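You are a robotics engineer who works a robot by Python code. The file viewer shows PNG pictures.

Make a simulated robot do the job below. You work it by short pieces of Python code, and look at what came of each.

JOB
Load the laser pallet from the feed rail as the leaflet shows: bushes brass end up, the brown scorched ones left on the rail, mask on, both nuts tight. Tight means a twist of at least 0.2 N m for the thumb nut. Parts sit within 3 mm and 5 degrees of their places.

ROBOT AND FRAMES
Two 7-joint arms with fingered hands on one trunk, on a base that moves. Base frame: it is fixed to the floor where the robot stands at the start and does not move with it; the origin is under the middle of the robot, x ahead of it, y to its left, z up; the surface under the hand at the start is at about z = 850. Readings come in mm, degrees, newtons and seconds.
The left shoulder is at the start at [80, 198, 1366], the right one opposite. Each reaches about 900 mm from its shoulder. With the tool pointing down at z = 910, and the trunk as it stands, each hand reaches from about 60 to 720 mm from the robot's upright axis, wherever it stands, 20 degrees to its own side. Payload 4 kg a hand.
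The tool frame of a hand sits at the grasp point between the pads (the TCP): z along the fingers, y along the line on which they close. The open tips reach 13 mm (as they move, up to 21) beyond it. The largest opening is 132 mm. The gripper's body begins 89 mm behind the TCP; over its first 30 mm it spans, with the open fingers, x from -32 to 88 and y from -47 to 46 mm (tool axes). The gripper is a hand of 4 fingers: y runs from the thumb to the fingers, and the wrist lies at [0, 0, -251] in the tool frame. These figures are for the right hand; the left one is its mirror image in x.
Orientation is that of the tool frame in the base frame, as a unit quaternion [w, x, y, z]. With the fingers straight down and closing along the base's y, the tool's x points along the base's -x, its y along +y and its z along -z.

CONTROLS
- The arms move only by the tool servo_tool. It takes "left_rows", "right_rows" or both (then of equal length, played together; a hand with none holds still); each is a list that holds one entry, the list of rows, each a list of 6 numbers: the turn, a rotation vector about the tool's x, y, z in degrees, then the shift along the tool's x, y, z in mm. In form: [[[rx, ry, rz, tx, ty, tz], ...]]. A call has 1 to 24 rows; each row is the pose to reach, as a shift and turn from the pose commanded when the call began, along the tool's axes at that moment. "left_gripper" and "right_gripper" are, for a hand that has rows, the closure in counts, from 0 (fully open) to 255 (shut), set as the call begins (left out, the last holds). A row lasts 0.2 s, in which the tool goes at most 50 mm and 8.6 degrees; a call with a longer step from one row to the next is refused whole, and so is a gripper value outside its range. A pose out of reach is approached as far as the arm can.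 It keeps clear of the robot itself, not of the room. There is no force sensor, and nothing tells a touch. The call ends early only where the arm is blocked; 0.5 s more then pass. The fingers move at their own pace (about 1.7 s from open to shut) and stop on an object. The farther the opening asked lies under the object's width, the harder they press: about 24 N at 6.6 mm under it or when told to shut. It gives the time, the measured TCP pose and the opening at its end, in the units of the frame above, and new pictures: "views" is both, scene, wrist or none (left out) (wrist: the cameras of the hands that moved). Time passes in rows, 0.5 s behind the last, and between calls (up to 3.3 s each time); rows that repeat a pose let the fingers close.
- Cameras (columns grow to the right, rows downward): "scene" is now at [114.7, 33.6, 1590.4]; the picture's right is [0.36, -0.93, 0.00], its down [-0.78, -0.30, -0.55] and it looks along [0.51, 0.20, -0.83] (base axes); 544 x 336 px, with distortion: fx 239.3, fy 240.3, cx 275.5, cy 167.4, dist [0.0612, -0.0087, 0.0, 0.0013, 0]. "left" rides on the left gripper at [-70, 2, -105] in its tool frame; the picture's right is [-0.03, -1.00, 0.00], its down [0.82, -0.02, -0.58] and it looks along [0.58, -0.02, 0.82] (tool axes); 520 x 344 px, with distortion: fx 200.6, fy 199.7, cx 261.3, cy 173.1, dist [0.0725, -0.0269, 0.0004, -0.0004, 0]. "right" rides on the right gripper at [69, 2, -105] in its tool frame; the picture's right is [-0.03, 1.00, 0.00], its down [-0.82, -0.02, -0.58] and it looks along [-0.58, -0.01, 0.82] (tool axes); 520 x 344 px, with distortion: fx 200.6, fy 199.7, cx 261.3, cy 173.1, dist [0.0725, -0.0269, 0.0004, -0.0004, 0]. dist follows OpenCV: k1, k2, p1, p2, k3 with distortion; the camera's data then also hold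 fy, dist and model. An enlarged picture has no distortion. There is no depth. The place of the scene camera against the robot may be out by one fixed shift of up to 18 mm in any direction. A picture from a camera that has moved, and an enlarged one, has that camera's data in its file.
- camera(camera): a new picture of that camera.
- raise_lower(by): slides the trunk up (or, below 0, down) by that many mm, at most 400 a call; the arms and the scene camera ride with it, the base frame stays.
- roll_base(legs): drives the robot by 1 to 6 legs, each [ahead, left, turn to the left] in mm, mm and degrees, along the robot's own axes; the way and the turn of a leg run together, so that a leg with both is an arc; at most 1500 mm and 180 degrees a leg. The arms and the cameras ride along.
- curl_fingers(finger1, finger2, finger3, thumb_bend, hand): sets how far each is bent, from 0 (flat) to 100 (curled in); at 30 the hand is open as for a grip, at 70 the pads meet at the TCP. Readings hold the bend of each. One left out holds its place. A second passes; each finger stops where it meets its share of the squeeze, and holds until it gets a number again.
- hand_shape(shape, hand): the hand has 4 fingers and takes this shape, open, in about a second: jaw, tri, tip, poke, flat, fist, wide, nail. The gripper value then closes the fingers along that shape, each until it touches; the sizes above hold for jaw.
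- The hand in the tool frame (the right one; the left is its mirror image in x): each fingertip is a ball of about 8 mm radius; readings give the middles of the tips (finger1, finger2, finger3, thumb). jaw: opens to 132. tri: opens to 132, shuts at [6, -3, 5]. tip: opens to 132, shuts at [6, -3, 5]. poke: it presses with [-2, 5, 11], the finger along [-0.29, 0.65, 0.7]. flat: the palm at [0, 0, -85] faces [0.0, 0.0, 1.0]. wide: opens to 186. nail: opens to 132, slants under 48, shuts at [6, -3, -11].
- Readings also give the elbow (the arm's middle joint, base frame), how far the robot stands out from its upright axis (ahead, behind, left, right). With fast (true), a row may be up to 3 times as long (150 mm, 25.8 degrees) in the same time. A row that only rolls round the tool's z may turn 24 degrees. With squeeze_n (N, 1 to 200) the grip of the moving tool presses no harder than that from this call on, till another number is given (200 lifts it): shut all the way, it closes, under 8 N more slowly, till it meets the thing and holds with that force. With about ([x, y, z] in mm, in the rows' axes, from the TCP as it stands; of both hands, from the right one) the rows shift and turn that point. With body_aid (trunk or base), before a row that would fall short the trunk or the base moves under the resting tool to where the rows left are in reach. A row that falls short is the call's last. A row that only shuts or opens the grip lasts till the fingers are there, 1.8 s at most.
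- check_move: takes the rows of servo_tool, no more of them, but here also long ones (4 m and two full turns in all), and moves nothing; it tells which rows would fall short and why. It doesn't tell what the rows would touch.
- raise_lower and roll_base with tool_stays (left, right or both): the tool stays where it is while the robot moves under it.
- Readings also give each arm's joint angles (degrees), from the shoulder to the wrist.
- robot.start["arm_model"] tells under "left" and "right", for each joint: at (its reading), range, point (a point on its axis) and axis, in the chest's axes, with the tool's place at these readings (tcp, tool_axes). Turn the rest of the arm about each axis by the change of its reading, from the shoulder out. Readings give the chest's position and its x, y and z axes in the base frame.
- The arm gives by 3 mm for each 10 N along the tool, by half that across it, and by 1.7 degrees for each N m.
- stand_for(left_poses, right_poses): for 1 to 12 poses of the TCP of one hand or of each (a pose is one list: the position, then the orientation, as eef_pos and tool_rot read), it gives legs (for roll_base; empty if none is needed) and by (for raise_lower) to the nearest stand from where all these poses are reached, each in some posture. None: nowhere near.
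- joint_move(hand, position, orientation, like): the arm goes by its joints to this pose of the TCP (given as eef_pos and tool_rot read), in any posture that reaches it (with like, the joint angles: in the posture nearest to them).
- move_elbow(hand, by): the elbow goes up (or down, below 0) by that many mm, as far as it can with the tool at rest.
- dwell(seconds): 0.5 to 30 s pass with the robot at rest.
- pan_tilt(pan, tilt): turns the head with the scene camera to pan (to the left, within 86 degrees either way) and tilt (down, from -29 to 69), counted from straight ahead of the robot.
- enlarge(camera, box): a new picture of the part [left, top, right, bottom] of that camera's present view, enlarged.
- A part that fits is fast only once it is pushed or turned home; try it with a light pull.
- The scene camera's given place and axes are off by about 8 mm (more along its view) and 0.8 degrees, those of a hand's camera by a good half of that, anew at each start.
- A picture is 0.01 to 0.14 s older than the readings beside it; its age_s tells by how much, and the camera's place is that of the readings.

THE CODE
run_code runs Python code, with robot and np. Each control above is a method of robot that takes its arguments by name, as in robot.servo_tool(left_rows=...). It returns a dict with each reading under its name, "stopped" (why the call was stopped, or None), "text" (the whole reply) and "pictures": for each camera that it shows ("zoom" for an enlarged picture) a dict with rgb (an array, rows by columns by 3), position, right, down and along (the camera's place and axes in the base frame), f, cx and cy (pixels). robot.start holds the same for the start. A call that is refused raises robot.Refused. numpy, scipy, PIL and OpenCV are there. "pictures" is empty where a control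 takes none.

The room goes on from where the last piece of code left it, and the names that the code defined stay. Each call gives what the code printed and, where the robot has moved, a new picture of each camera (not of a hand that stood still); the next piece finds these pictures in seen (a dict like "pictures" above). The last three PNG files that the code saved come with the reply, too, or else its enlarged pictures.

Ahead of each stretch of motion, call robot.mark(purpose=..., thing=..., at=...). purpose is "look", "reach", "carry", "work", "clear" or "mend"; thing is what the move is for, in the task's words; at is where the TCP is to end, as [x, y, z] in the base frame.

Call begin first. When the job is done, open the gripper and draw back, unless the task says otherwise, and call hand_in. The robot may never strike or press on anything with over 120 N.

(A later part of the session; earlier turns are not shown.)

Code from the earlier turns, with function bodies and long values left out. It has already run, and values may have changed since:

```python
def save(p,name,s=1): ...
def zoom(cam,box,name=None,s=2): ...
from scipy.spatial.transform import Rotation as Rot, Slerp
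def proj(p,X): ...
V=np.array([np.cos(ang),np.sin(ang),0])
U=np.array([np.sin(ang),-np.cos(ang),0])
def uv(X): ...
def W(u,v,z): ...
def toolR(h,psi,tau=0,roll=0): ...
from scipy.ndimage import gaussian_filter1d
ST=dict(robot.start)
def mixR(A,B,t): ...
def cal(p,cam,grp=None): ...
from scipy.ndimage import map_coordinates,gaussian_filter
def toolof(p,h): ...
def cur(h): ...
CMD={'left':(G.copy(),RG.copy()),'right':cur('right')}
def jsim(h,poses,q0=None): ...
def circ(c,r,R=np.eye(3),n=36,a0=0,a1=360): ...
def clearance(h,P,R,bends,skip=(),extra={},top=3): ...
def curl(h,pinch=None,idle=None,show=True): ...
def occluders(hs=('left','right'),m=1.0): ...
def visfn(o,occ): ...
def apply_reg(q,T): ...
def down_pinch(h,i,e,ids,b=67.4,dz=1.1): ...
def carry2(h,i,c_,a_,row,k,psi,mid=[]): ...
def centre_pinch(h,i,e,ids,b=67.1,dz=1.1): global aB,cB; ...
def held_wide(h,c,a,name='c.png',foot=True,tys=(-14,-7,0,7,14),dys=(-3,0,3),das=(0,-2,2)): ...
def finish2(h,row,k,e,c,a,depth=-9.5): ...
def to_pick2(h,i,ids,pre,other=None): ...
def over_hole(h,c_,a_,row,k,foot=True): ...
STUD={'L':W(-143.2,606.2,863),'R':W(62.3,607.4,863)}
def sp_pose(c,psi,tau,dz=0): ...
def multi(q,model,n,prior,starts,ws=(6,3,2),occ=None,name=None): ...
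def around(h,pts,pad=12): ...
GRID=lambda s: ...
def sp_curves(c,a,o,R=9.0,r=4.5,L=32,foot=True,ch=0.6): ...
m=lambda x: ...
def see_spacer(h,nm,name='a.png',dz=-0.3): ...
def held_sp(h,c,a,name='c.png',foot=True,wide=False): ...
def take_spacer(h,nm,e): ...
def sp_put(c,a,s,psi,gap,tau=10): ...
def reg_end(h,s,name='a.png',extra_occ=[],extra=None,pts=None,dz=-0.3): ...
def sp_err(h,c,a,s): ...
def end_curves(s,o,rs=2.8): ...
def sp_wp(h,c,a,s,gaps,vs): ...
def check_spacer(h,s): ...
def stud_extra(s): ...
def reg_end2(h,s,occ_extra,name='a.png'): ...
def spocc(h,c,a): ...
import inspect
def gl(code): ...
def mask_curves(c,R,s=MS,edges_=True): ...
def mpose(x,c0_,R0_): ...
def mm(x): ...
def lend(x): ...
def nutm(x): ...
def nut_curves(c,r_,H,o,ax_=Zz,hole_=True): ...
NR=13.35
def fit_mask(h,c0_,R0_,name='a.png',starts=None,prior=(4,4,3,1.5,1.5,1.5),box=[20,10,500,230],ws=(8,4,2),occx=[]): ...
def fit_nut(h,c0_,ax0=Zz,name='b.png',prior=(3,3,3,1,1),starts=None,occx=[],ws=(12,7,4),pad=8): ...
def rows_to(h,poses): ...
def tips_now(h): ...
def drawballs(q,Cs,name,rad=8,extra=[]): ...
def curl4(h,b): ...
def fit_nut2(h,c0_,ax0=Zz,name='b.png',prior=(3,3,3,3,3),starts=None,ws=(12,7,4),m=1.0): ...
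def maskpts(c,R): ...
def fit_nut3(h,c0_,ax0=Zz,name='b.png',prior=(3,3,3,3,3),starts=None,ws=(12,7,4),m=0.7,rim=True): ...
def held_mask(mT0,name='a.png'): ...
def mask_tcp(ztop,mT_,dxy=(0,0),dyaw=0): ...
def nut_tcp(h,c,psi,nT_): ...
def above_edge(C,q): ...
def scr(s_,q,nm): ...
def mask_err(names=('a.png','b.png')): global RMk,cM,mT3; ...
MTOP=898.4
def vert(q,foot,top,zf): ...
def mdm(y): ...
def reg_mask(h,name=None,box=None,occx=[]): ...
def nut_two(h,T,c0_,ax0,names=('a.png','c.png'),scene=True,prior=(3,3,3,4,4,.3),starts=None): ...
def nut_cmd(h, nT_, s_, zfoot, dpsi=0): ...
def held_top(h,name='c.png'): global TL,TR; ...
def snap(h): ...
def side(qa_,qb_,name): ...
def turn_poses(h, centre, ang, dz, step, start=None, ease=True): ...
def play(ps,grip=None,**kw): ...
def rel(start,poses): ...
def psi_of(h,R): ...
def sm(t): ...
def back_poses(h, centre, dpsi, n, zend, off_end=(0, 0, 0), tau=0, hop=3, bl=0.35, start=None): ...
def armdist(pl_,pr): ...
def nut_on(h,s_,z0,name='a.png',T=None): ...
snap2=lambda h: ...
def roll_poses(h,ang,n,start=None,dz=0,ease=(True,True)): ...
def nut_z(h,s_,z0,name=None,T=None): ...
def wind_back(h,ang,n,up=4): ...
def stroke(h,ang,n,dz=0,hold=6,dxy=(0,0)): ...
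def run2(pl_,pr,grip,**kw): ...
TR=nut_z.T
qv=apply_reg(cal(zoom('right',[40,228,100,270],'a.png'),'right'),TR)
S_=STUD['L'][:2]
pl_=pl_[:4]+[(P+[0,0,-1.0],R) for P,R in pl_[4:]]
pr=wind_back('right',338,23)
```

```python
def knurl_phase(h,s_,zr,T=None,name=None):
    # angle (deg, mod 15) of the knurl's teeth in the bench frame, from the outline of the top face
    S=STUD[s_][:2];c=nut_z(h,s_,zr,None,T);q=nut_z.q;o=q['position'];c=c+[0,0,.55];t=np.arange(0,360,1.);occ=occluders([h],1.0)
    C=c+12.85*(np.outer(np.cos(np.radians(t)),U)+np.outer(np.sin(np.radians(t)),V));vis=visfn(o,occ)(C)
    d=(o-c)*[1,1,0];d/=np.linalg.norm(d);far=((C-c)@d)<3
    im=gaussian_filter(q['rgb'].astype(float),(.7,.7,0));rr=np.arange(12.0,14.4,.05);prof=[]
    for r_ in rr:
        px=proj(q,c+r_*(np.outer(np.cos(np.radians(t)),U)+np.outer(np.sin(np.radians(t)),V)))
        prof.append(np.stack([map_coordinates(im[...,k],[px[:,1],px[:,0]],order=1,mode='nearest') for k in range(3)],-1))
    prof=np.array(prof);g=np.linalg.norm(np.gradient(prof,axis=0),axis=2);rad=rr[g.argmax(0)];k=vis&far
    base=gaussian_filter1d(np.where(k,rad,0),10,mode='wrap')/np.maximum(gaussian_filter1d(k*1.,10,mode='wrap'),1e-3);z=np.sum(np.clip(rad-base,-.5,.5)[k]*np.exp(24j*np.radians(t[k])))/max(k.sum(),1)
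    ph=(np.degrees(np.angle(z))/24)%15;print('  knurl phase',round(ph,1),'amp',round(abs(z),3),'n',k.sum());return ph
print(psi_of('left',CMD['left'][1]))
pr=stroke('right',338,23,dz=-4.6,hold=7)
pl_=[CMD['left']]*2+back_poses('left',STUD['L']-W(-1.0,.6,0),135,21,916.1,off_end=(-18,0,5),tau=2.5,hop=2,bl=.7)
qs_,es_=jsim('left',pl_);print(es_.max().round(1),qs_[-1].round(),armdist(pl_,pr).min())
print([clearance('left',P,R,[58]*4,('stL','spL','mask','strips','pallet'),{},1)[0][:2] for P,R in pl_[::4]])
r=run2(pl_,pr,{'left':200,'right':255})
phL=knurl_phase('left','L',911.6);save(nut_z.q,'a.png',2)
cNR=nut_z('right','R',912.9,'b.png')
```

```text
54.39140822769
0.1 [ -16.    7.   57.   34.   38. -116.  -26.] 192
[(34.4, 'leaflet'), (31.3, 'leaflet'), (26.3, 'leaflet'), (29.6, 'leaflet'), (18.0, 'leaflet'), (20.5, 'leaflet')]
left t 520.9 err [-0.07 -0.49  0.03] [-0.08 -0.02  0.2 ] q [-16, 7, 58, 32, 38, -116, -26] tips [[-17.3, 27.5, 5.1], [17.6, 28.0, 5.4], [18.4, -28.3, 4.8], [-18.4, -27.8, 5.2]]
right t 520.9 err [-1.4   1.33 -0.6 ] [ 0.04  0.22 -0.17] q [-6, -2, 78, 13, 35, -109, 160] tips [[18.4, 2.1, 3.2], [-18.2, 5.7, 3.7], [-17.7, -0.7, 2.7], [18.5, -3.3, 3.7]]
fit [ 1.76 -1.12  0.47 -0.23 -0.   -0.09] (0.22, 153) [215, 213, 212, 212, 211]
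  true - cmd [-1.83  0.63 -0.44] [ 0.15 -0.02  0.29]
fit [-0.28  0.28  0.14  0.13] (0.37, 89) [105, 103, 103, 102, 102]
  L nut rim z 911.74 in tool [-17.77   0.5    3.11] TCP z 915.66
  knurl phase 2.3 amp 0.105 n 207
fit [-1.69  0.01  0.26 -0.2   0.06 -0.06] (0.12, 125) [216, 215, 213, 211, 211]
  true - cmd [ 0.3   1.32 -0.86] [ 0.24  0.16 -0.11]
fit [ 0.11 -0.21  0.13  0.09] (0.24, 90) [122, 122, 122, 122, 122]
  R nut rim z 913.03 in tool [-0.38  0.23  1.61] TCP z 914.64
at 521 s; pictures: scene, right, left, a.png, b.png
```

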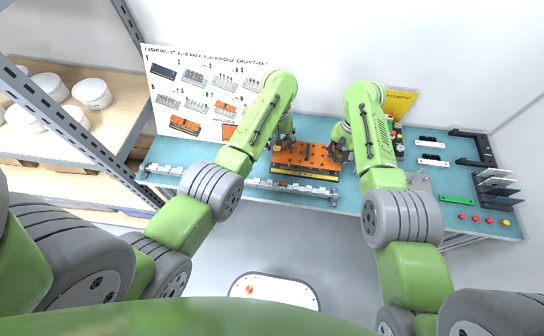

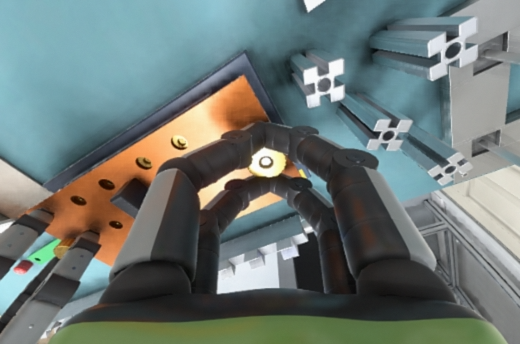

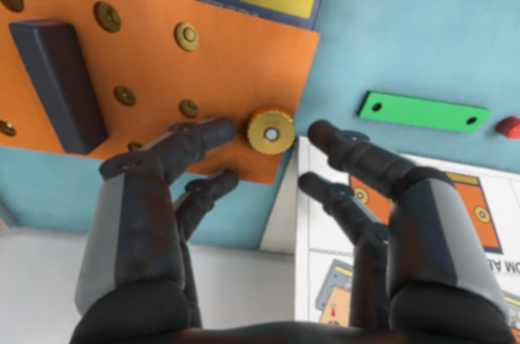

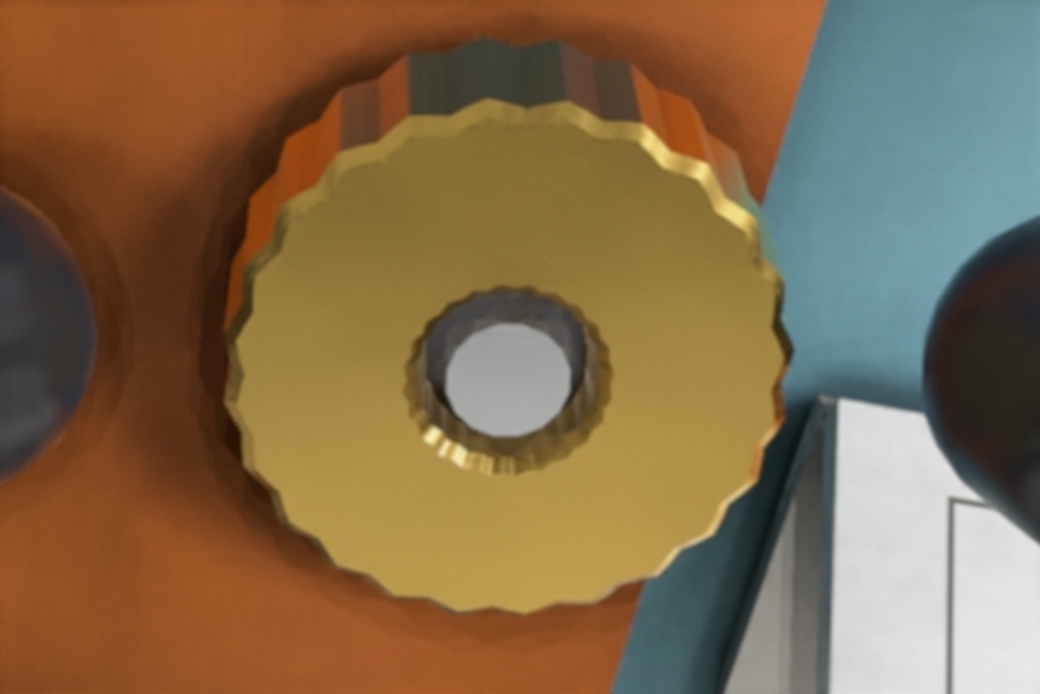

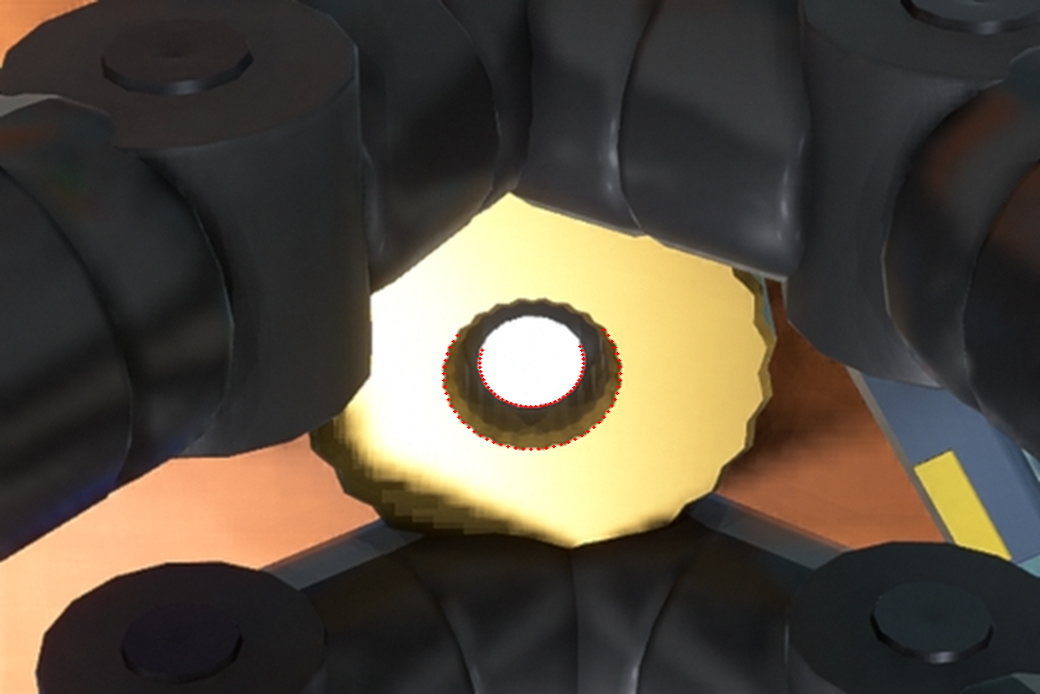

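```python
robot.mark(purpose='work',thing='left thumb nut: final twist',at=[float(x) for x in CMD['left'][0]])
curl('left',67)
def rd(h):
    P,R=cur(h) if False else toolof(robot.camera(camera=h)['pictures'][h],h)
    with np.printoptions(precision=2): print('  reading',uv(P-CMD[h][0]),uv(np.degrees(Rot.from_matrix(R@CMD[h][1].T).as_rotvec())),ST[h+'_joint angles'])
rd('left');phL=knurl_phase('left','L',911.6);save(nut_z.q,'a.png',2);print(tips_now('left'))
```

```text
curl left None [61.0, 58.0, 58.0, 67.0] [[-18.9, 21.4, 6.5], [17.6, 28.0, 5.4], [18.4, -28.3, 4.8], [-19.4, -13.7, 6.0]]
  reading [-3.64 -0.16  1.11] [-0.15 -0.14 -0.16] [-15.5, 6.6, 57.9, 32.6, 37.8, -116.2, -26.6]
fit [ 0.94 -0.17  0.55 -0.13 -0.02 -0.19] (0.19, 147) [215, 210, 206, 88, 80]
  true - cmd [-4.58  0.    0.56] [-0.02 -0.12  0.02]
fit [-0.27  0.3  -0.03  0.14] (0.3, 88) [113, 113, 111, 110, 110]
  L nut rim z 911.57 in tool [-17.62   3.4    4.34] TCP z 916.66
  knurl phase 2.5 amp 0.088 n 121
[[-19.   25.6   6.9]
 [ 17.6  31.8   5.5]
 [ 17.5 -25.    4.4]
 [-19.5 -10.7   5.8]]
at 522 s; pictures: scene, left, a.png
```

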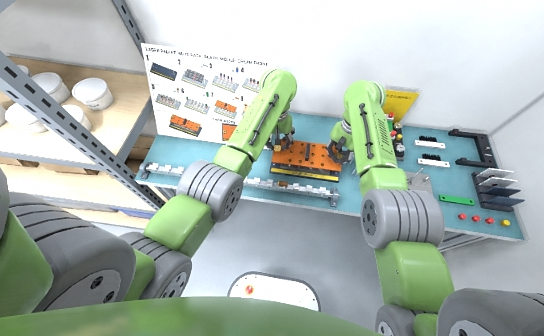

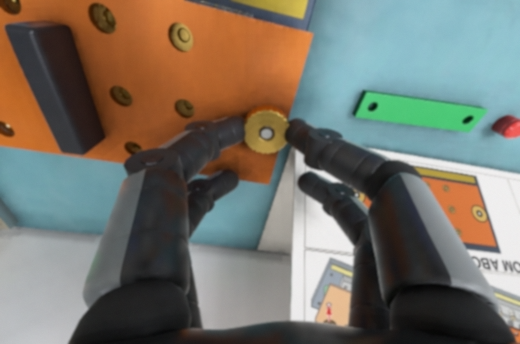

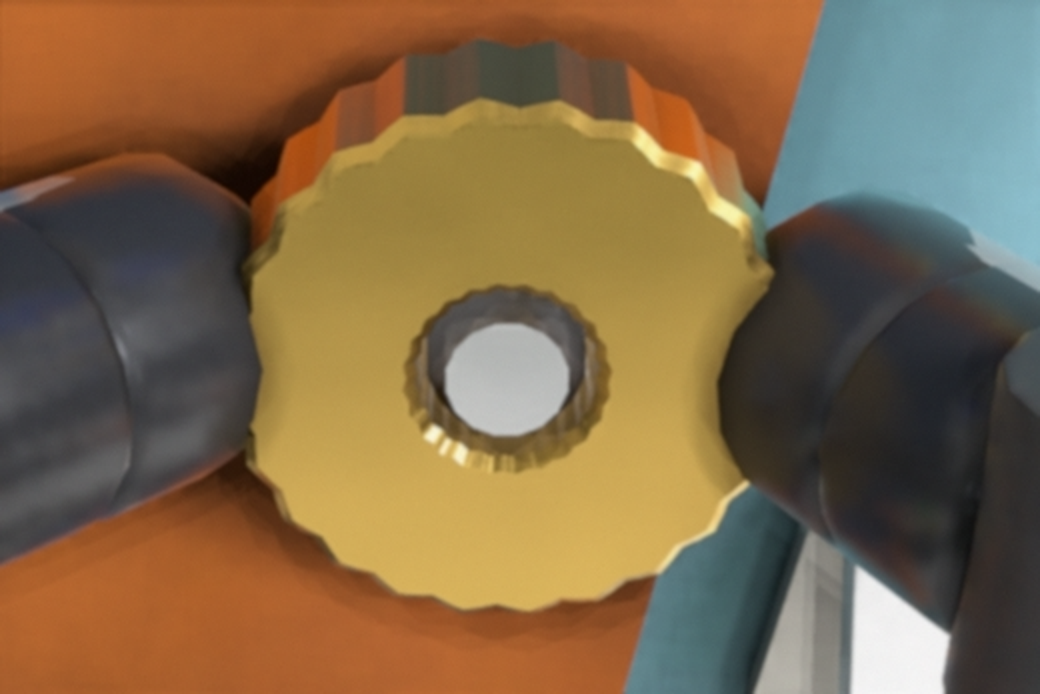

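```python
cL,RL=CMD['left'];cenP=cL+RL@np.array([-17.8,.5,4.])
pr=wind_back('right',338,19)
pl_=turn_poses('left',cenP,12,0,2.0);pl_=[CMD['left']]*(len(pr)-len(pl_))+pl_
r=run2(pl_,pr,{'right':222})
rd('left');phL=knurl_phase('left','L',911.6);save(nut_z.q,'a.png',2)
cNR=nut_z('right','R',913.0,None)
```

```text
left t 527.2 err [-5.58  0.48  1.15] [-0.06 -0.05 -0.07] q [-16, 7, 57, 34, 38, -117, -38] tips [[-17.8, 22.8, 7.6], [17.6, 28.0, 5.4], [18.4, -28.3, 4.8], [-19.6, -12.5, 6.5]]
right t 527.2 err [-0.5  -1.09  1.07] [ 0.2   0.13 -0.1 ] q [-6, 5, 45, 55, 49, -132, -165] tips [[16.6, 16.7, 5.6], [-18.5, 17.8, 5.9], [-18.1, -17.6, 5.0], [17.2, -17.1, 5.7]]
  reading [-5.58  0.48  1.15] [-0.06 -0.05 -0.07] [-15.6, 7.0, 56.7, 33.9, 38.4, -116.7, -38.1]
fit [-5.57  0.99  1.69 -3.36 -0.21 -0.33] (0.3, 77) [99, 97, 90, 90, 84]
  true - cmd [-0.01 -0.38 -0.61] [3.3  0.17 0.26]
fit [-0.24 -0.16  4.02  0.02] (0.33, 20) [24, 20, 20, 18, 16]
  L nut rim z 915.62 in tool [-17.    -1.3   -1.84] TCP z 915.49
  knurl phase 9.8 amp 0.058 n 154
fit [ 0.22 -1.38  1.45 -0.07  0.6  -0.58] (0.24, 64) [91, 90, 89, 89, 89]
  true - cmd [-0.72  0.29 -0.38] [ 0.28 -0.47  0.48]
fit [-0.79  0.14 -0.04  0.1 ] (0.23, 90) [122, 122, 122, 122, 122]
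  R nut rim z 912.96 in tool [ 0.66 -0.65  6.17] TCP z 919.12
at 527 s; pictures: scene, right, left, a.png
```

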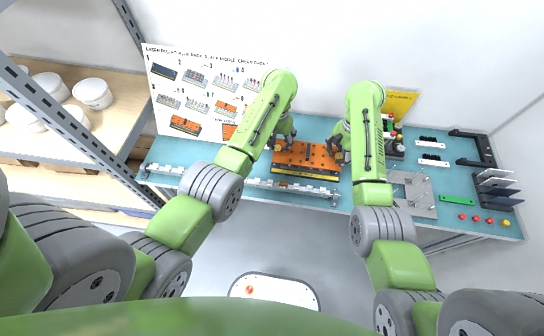

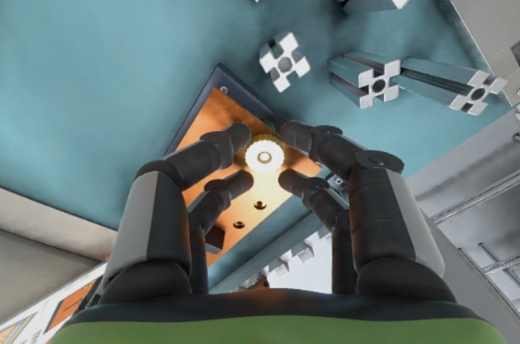

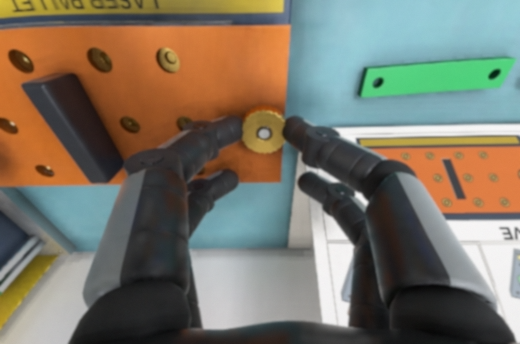

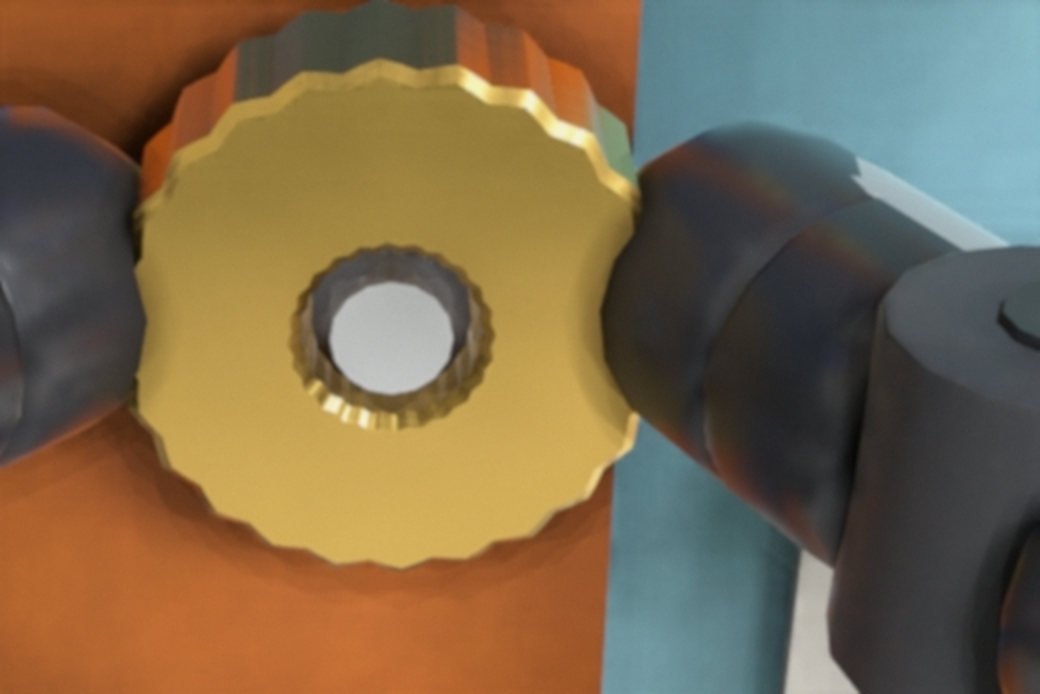

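```python
src=inspect.getsource(reg_mask).replace("[d0+g for g in GRID(1.2)]","[d0+g for g in GRID(1.2)]+[g for g in GRID(1.2)]");exec(src)
phL=knurl_phase('left','L',911.6);save(nut_z.q,'a.png',2);print(tips_now('left'))
```

```text
fit [ 0.33  0.23 -0.36 -0.14  0.06 -0.14] (0.17, 170) [254, 254, 253, 253, 251]
  true - cmd [-5.9   0.24  1.52] [ 0.08 -0.11  0.07]
fit [-0.24  0.35  0.04  0.12] (0.29, 89) [116, 114, 114, 114, 114]
  L nut rim z 911.64 in tool [-17.2    4.63   5.22] TCP z 917.62
  knurl phase 2.6 amp 0.101 n 123
[[-18.4  27.7   8.8]
 [ 17.4  33.1   6.5]
 [ 17.9 -23.    5.4]
 [-20.   -8.4   6.7]]
at 527 s; pictures: scene, a.png
```

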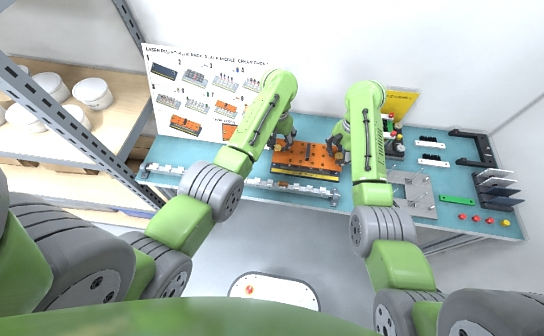

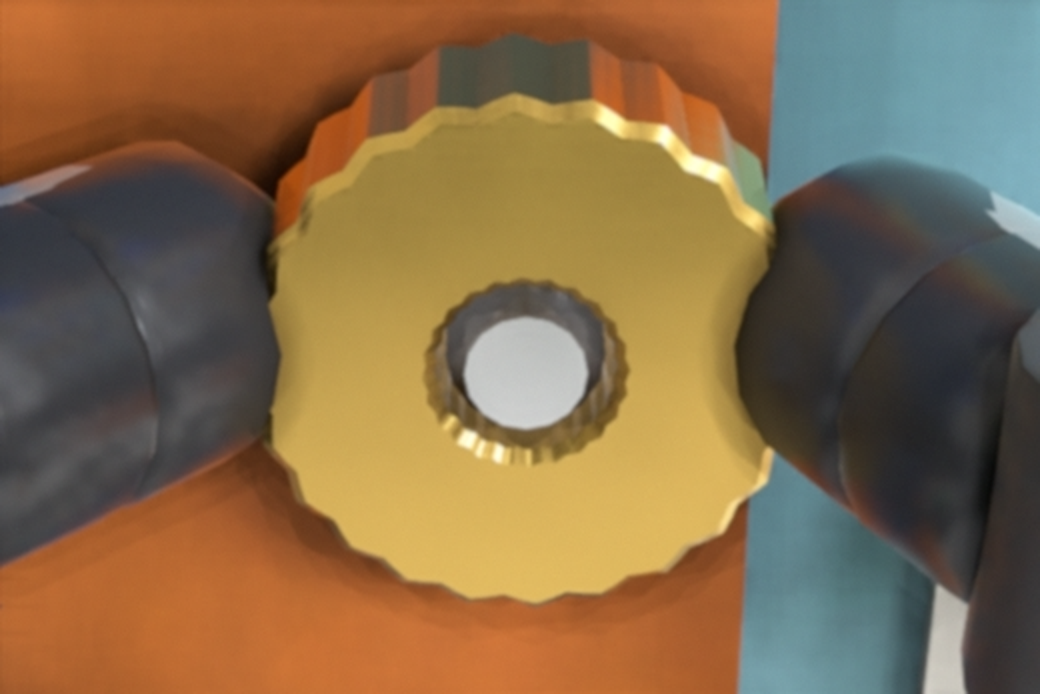

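```python
cL,RL=CMD['left'];cenP=cL+RL@np.array([-17.8,.5,4.])
pl_=turn_poses('left',cenP,41,0,8.3,start=(cL+[0,0,1.4],RL),ease=False)
print([clearance('left',P,R,[61,58,58,66],('stL','spL','mask','strips','pallet'),{},1)[0][:2] for P,R in pl_])
r=run2(pl_,None,None)
Rr_=Rot.from_quat(np.roll(r['left_tool_rot'],-1)).as_matrix();print('reply',uv(np.array(r['left_eef_pos'])-CMD['left'][0]),uv(np.degrees(Rot.from_matrix(Rr_@CMD['left'][1].T).as_rotvec())),r['left_joint angles'])
rd('left');phL=knurl_phase('left','L',911.6);save(nut_z.q,'a.png',2)
```

```text
[(17.3, 'leaflet'), (18.2, 'leaflet'), (17.5, 'leaflet'), (18.6, 'leaflet'), (22.4, 'leaflet')]
left t 528.7 err [-1.88 -2.73 -0.94] [-0.48  0.25 -0.04] q [-16, 8, 53, 38, 42, -120, -76] tips [[-18.0, 19.1, 7.3], [17.6, 28.0, 5.4], [18.4, -28.3, 4.8], [-15.5, -17.7, 6.4]]
reply [-4.3 -1.9  0.1] [-0.4  0.2 -0. ] [-16.4, 8.3, 52.6, 37.8, 41.7, -119.5, -76.5]
  reading [-1.88 -2.73 -0.94] [-0.48  0.25 -0.04] [-16.4, 8.3, 52.6, 37.8, 41.7, -119.5, -76.5]
fit [ 1.83 -1.18 -0.14 -0.01  0.21 -0.19] (0.25, 100) [151, 148, 145, 145, 145]
  true - cmd [-3.71 -1.55 -0.81] [-0.47  0.04  0.15]
fit [-0.14  0.34  0.    0.13] (0.29, 86) [110, 109, 109, 109, 109]
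  L nut rim z 911.6 in tool [-14.71   0.41   4.55] TCP z 916.69
  knurl phase 1.5 amp 0.098 n 147
at 529 s; pictures: scene, left, a.png
```

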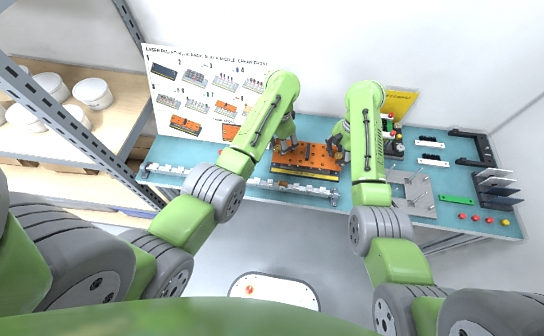

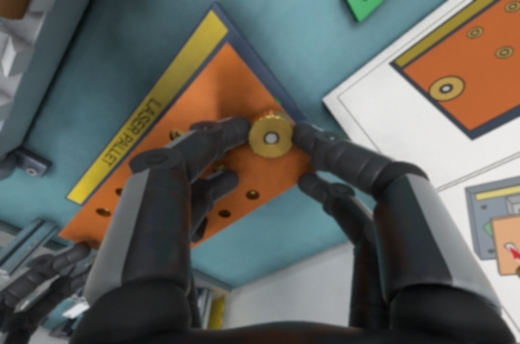

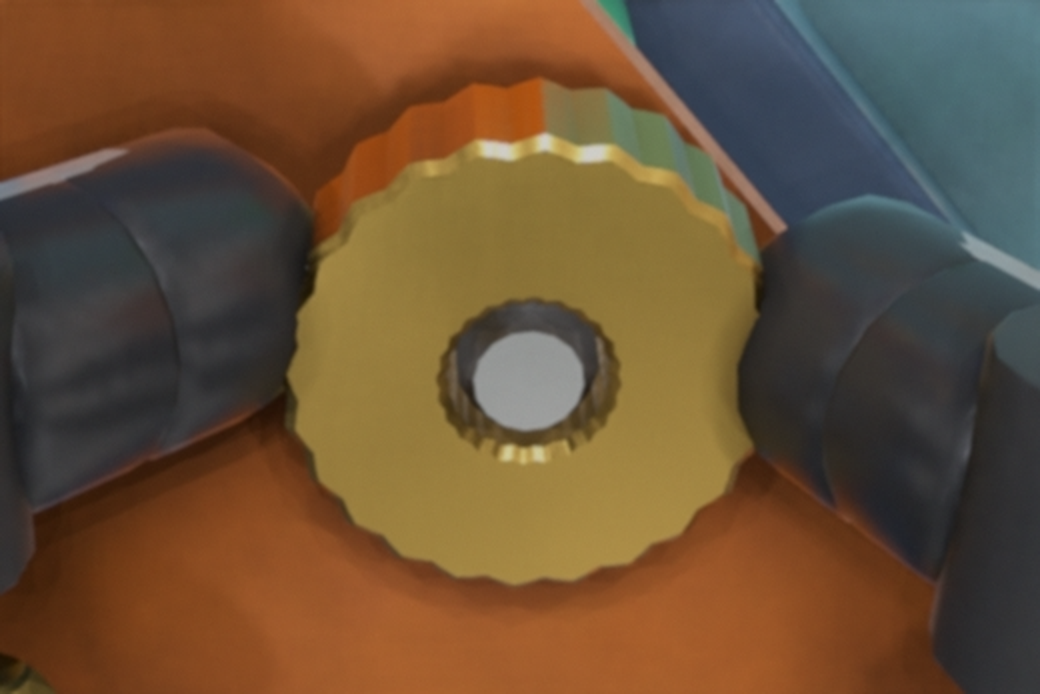

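```python
qLoaded=nut_z.q
curl('left',58)
rd('left');phL=knurl_phase('left','L',911.6);save(nut_z.q,'a.png',2)
```

```text
curl left None [57.0, 58.0, 58.0, 57.0] [[-17.6, 28.3, 6.1], [17.6, 28.0, 5.4], [18.4, -28.3, 4.8], [-17.5, -29.6, 5.8]]
  reading [-0.21  0.44 -0.54] [ 0.09 -0.16 -0.01] [-16.4, 8.0, 52.8, 38.3, 41.6, -119.0, -76.8]
fit [ 1.94 -0.1  -0.42 -0.13  0.18 -0.17] (0.17, 97) [158, 157, 156, 155, 155]
  true - cmd [-2.16  0.53 -0.12] [ 0.22 -0.34  0.15]
fit [-0.26  0.2   0.11  0.13] (0.27, 87) [110, 110, 110, 110, 110]
  L nut rim z 911.71 in tool [-17.56   0.73   4.78] TCP z 917.38
  knurl phase 1.6 amp 0.098 n 207
at 530 s; pictures: scene, left, a.png
```

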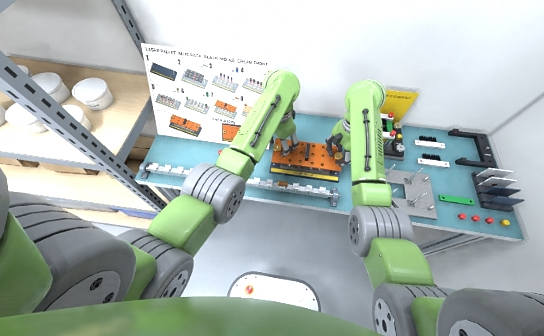

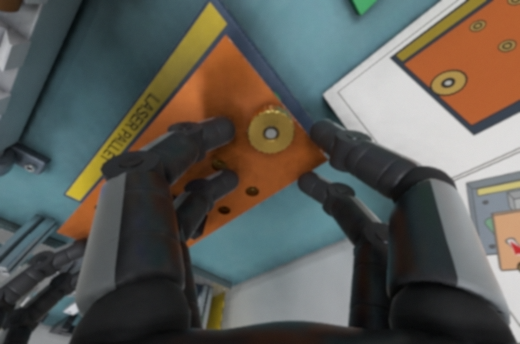

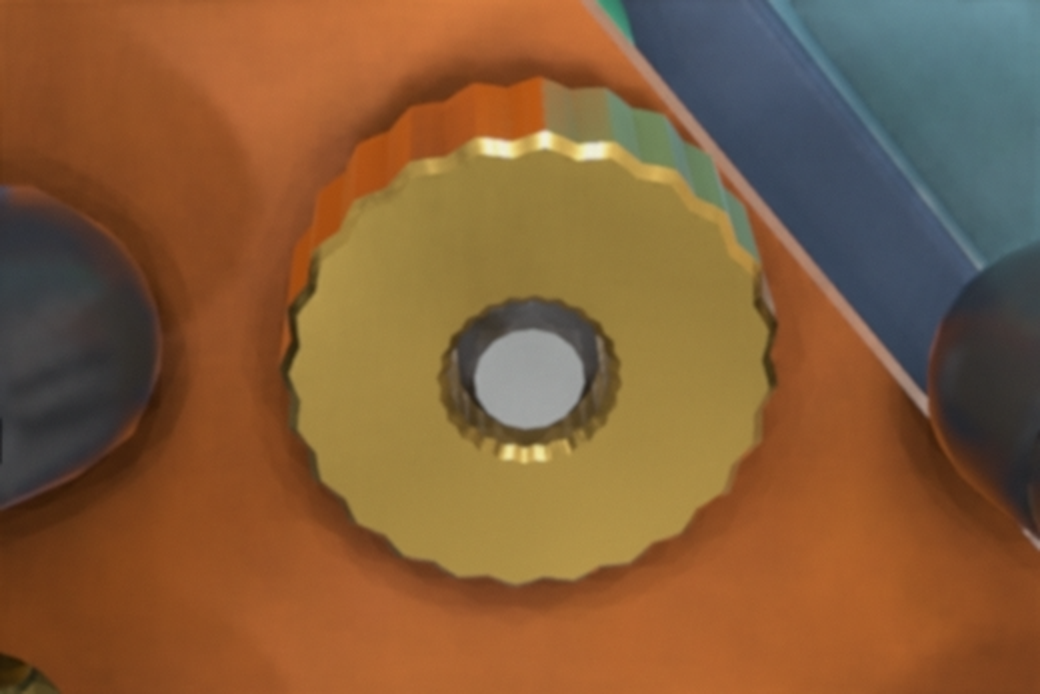

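```python
robot.mark(purpose='work',thing='both thumb nuts',at=[float(x) for x in CMD['right'][0]])
pr=stroke('right',338,23,dz=-4.3,hold=7)
pl_=back_poses('left',STUD['L']-W(-1.3,.6,0),95,15,916.0,off_end=(-18,1.5,5),tau=2.5,hop=.5,bl=.7);pl_+=[pl_[-1]]*8
print([clearance('left',P,R,[58]*4,('stL','spL','mask','strips','pallet'),{},1)[0][:2] for P,R in pl_[:15:3]],armdist(pl_,pr).min())
r=run2(pl_,pr,{'right':255})
rd('left');phL=knurl_phase('left','L',911.6);qL0=nut_z.q
rd('right');cNR=nut_z('right','R',911.9,'b.png');TR=nut_z.T
qv=apply_reg(cal(zoom('right',[40,228,100,270],'a.png'),'right'),TR)
```

```text
[(21.1, 'leaflet'), (18.6, 'leaflet'), (19.7, 'leaflet'), (30.2, 'leaflet'), (23.7, 'leaflet')] 193
left t 534.9 err [-0.4  -1.46  0.21] [-0.13 -0.31 -0.17] q [-15, 4, 65, 25, 36, -114, 14] tips [[-17.6, 28.3, 6.1], [17.6, 28.0, 5.4], [18.4, -28.3, 4.8], [-18.5, -29.6, 6.6]]
right t 534.9 err [ 0.08 -0.16 -0.69] [ 0.01  0.04 -0.12] q [-6, -1, 82, 7, 33, -106, 158] tips [[18.1, 2.4, 2.7], [-17.5, 0.8, 3.2], [-17.7, -4.4, 3.4], [19.5, -3.7, 4.1]]
  reading [-0.4  -1.46  0.21] [-0.13 -0.31 -0.17] [-15.3, 4.0, 65.2, 25.2, 35.6, -114.1, 14.0]
fit [ 0.22 -0.46 -0.03 -0.21 -0.25 -0.29] (0.27, 96) [128, 127, 126, 126, 126]
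  true - cmd [-0.62 -1.    0.25] [ 0.08 -0.06  0.12]
fit [-0.43  0.04  0.07  0.13] (0.28, 89) [114, 112, 112, 112, 112]
  L nut rim z 911.67 in tool [-16.07   2.05   3.88] TCP z 916.25
  knurl phase 2.4 amp 0.093 n 207
  reading [ 0.08 -0.16 -0.69] [ 0.01  0.04 -0.12] [-6.4, -1.1, 82.0, 6.7, 33.4, -105.8, 158.2]
fit [-1.55 -0.85  1.01 -0.24  0.04 -0.13] (0.13, 132) [217, 216, 216, 214, 214]
  true - cmd [ 1.62  0.7  -1.7 ] [0.26 0.01 0.02]
fit [ 0.09 -0.08  0.01  0.09] (0.28, 90) [117, 117, 117, 117, 117]
  R nut rim z 911.91 in tool [-0.35 -1.32  1.6 ] TCP z 913.5
at 535 s; pictures: scene, right, left, b.png, a.png
```

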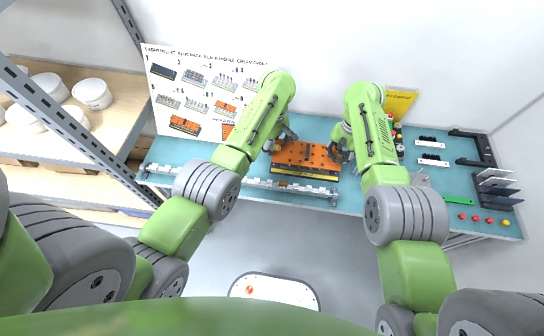

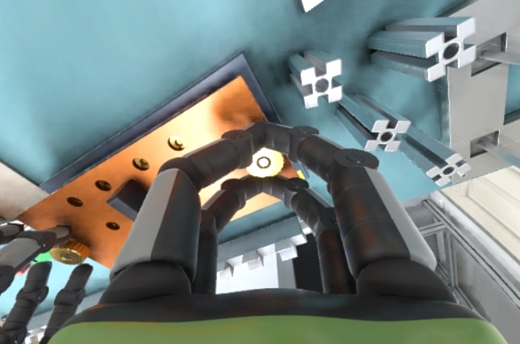

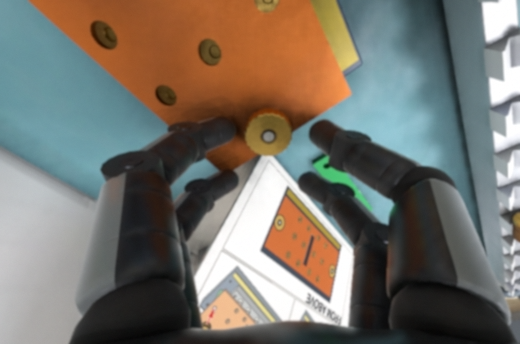

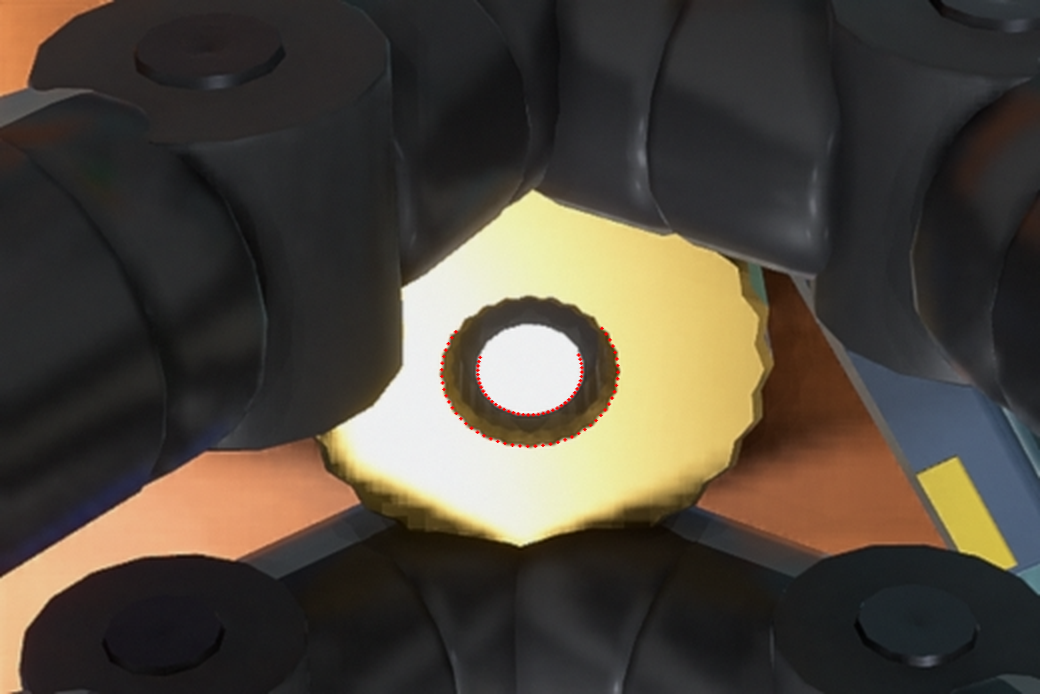

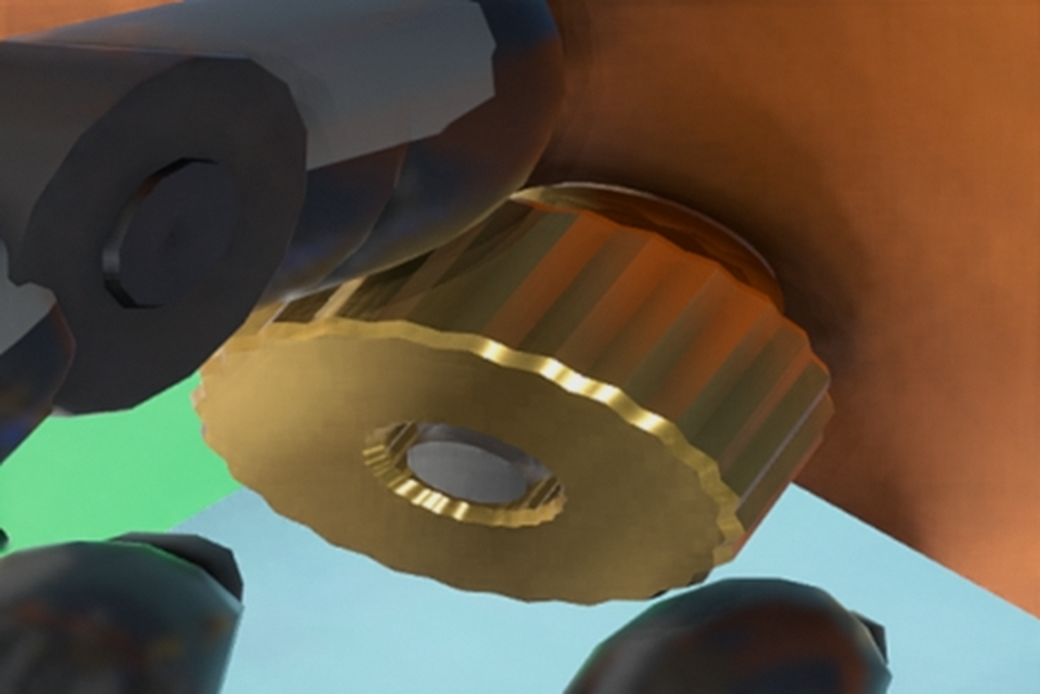

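```python
pr=wind_back('right',190,14,up=3.5)
cL,RL=CMD['left'];Ru=toolR('left',psi_of('left',RL),0);Pu=np.r_[(STUD['L']-W(-1.0,-.2,0))[:2],915.4]
pl_=[(cL+(Pu-cL)*sm((i+1)/9)+[0,0,1.5*np.sin(np.pi*min((i+1)/9,1))],mixR(RL,Ru,sm((i+1)/9))) for i in range(14)]
r=run2(pl_,pr,{'right':222})
rd('left');phL=knurl_phase('left','L',911.6)
rd('right');phR=knurl_phase('right','R',911.9)
```

```text
left t 538.7 err [-0.96 -1.39  0.18] [ 0.1  -0.09 -0.03] q [-16, 4, 66, 24, 38, -115, 16] tips [[-17.6, 28.3, 6.1], [17.6, 28.0, 5.4], [18.4, -28.3, 4.8], [-18.5, -29.6, 6.6]]
right t 538.7 err [-1.22  0.37  2.07] [-0.1   0.04 -0.25] q [-6, -1, 67, 31, 41, -119, -25] tips [[17.6, 16.9, 4.9], [-17.9, 17.8, 5.2], [-18.5, -16.6, 5.8], [16.9, -16.8, 5.5]]
  reading [-0.96 -1.39  0.18] [ 0.1  -0.09 -0.03] [-16.2, 3.9, 66.0, 24.1, 37.9, -114.9, 15.6]
fit [ 0.19 -0.6  -0.27 -0.26 -0.32 -0.26] (0.2, 114) [164, 164, 163, 162, 161]
  true - cmd [-1.15 -0.79  0.46] [0.36 0.22 0.23]
fit [-0.55 -0.03  0.07  0.14] (0.32, 85) [106, 106, 106, 106, 106]
  L nut rim z 911.67 in tool [0.64 0.18 4.19] TCP z 915.86
  knurl phase 2.4 amp 0.094 n 207
  reading [-1.22  0.37  2.07] [-0.1   0.04 -0.25] [-6.4, -0.7, 66.8, 30.7, 40.6, -119.4, -24.7]
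fit [-1.35 -0.05  2.19  0.24 -0.15 -0.3 ] (0.23, 170) [242, 240, 237, 237, 236]
  true - cmd [ 0.13  0.42 -0.13] [-0.35  0.19  0.05]
fit [ 0.16  0.51 -0.01  0.13] (0.27, 90) [116, 116, 116, 114, 114]
  R nut rim z 911.89 in tool [-1.25  0.14  6.68] TCP z 918.57
  knurl phase 1.7 amp 0.091 n 207
at 539 s; pictures: scene, right, left, 1925_zoom.png, 1929_zoom.png, 1931_zoom.png
```

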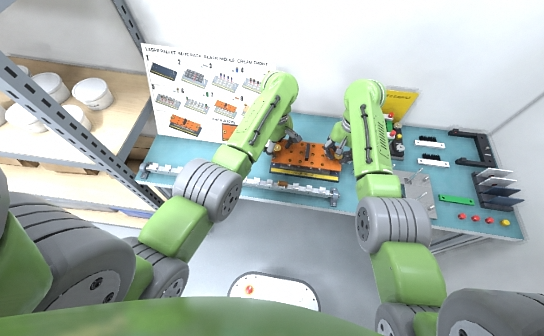

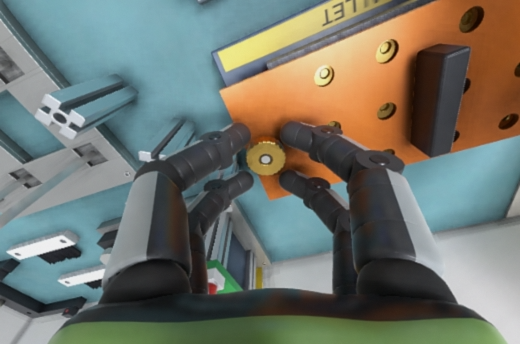

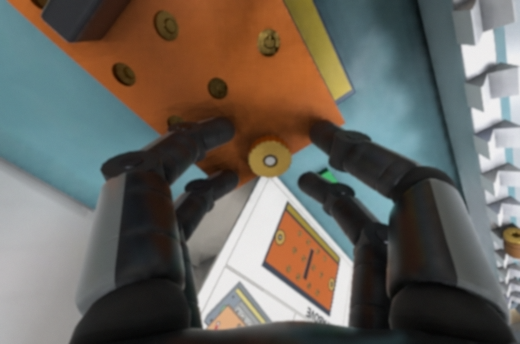

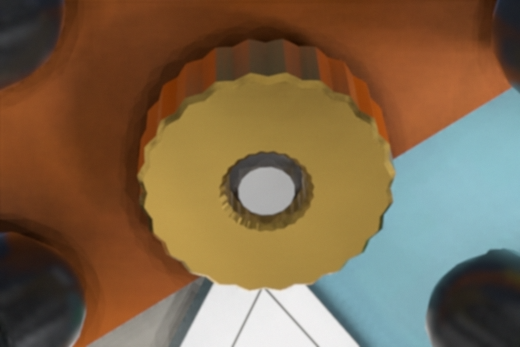

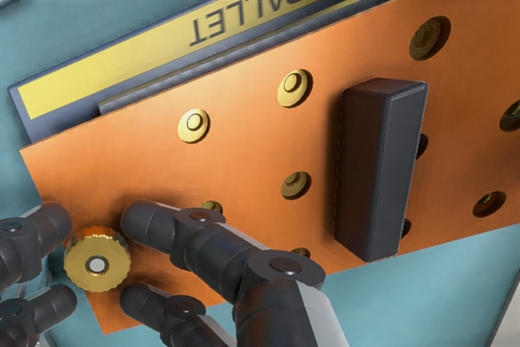

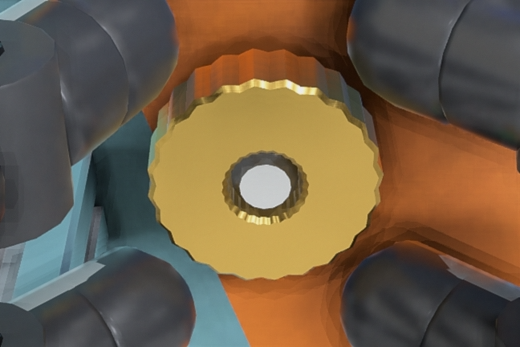

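```python
cR,RR=CMD['right'];d_=uv(RR@np.array([-.9,0,0]))
pr=stroke('right',172,24,dz=-3.5,hold=10,dxy=d_[:2])
pl_=stroke('left',90,24,dz=-.6,hold=16,dxy=uv(CMD['left'][1]@np.array([.3,0,0]))[:2]);pl_=pl_[:11]+[(P+[0,0,-.6],R) for P,R in pl_[11:]]
r=run2(pl_,pr,{'left':255,'right':255},squeeze_n=200)
LD={}
for h_,s_,z_ in(('left','L',911.6),('right','R',911.6)):
    print(h_,'reply q',r[h_+'_joint angles']);rd(h_);knurl_phase(h_,s_,z_);LD[h_]=(cur(h_),list(r[h_+'_joint angles']),nut_z.q)
side(LD['left'][2],LD['right'][2],'a.png')
```

```text
left t 544.2 err [ 0.46 -2.07  1.31] [-0.04 -0.19  0.  ] q [-16, 6, 57, 35, 41, -121, -71] tips [[-18.2, 6.9, 4.7], [18.3, 1.0, 2.7], [17.6, -5.5, 3.9], [-20.2, 1.4, 0.8]]
right t 544.2 err [-0.59 -0.33  1.28] [0.26 0.37 0.31] q [-6, 0, 84, 3, 33, -104, 139] tips [[17.5, -0.3, 2.1], [-18.9, 5.9, 3.8], [-17.4, 0.0, 2.6], [19.0, -4.8, 5.2]]
left reply q [-16.0, 5.6, 56.8, 35.4, 41.4, -120.6, -71.3]
  reading [ 0.46 -2.07  1.31] [-0.04 -0.19  0.  ] [-16.0, 5.6, 56.8, 35.4, 41.4, -120.6, -71.3]
fit [ 0.89 -1.94  1.29 -0.24  0.09 -0.23] (0.21, 90) [129, 127, 126, 126, 126]
  true - cmd [-0.44 -0.12  0.02] [ 0.2  -0.29  0.23]
fit [0.61 0.28 0.01 0.09] (0.28, 87) [114, 114, 114, 113, 113]
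  L nut rim z 911.61 in tool [0.17 0.21 2.61] TCP z 914.22
  knurl phase 2.0 amp 0.03 n 123
right reply q [-6.3, -0.3, 83.8, 2.9, 32.7, -103.9, 138.7]
  reading [-0.59 -0.33  1.28] [0.26 0.37 0.31] [-6.3, -0.3, 83.8, 2.9, 32.7, -103.9, 138.7]
fit [-1.55 -0.99  1.35 -0.25  0.03 -0.1 ] (0.13, 157) [250, 248, 248, 247, 247]
  true - cmd [ 0.95  0.67 -0.06] [0.51 0.34 0.41]
fit [ 0.22 -0.11 -0.01  0.11] (0.25, 89) [124, 124, 124, 122, 122]
  R nut rim z 911.59 in tool [-0.69 -0.69  3.55] TCP z 915.14
  knurl phase 11.5 amp 0.078 n 112
at 544 s; pictures: scene, right, left, a.png
```

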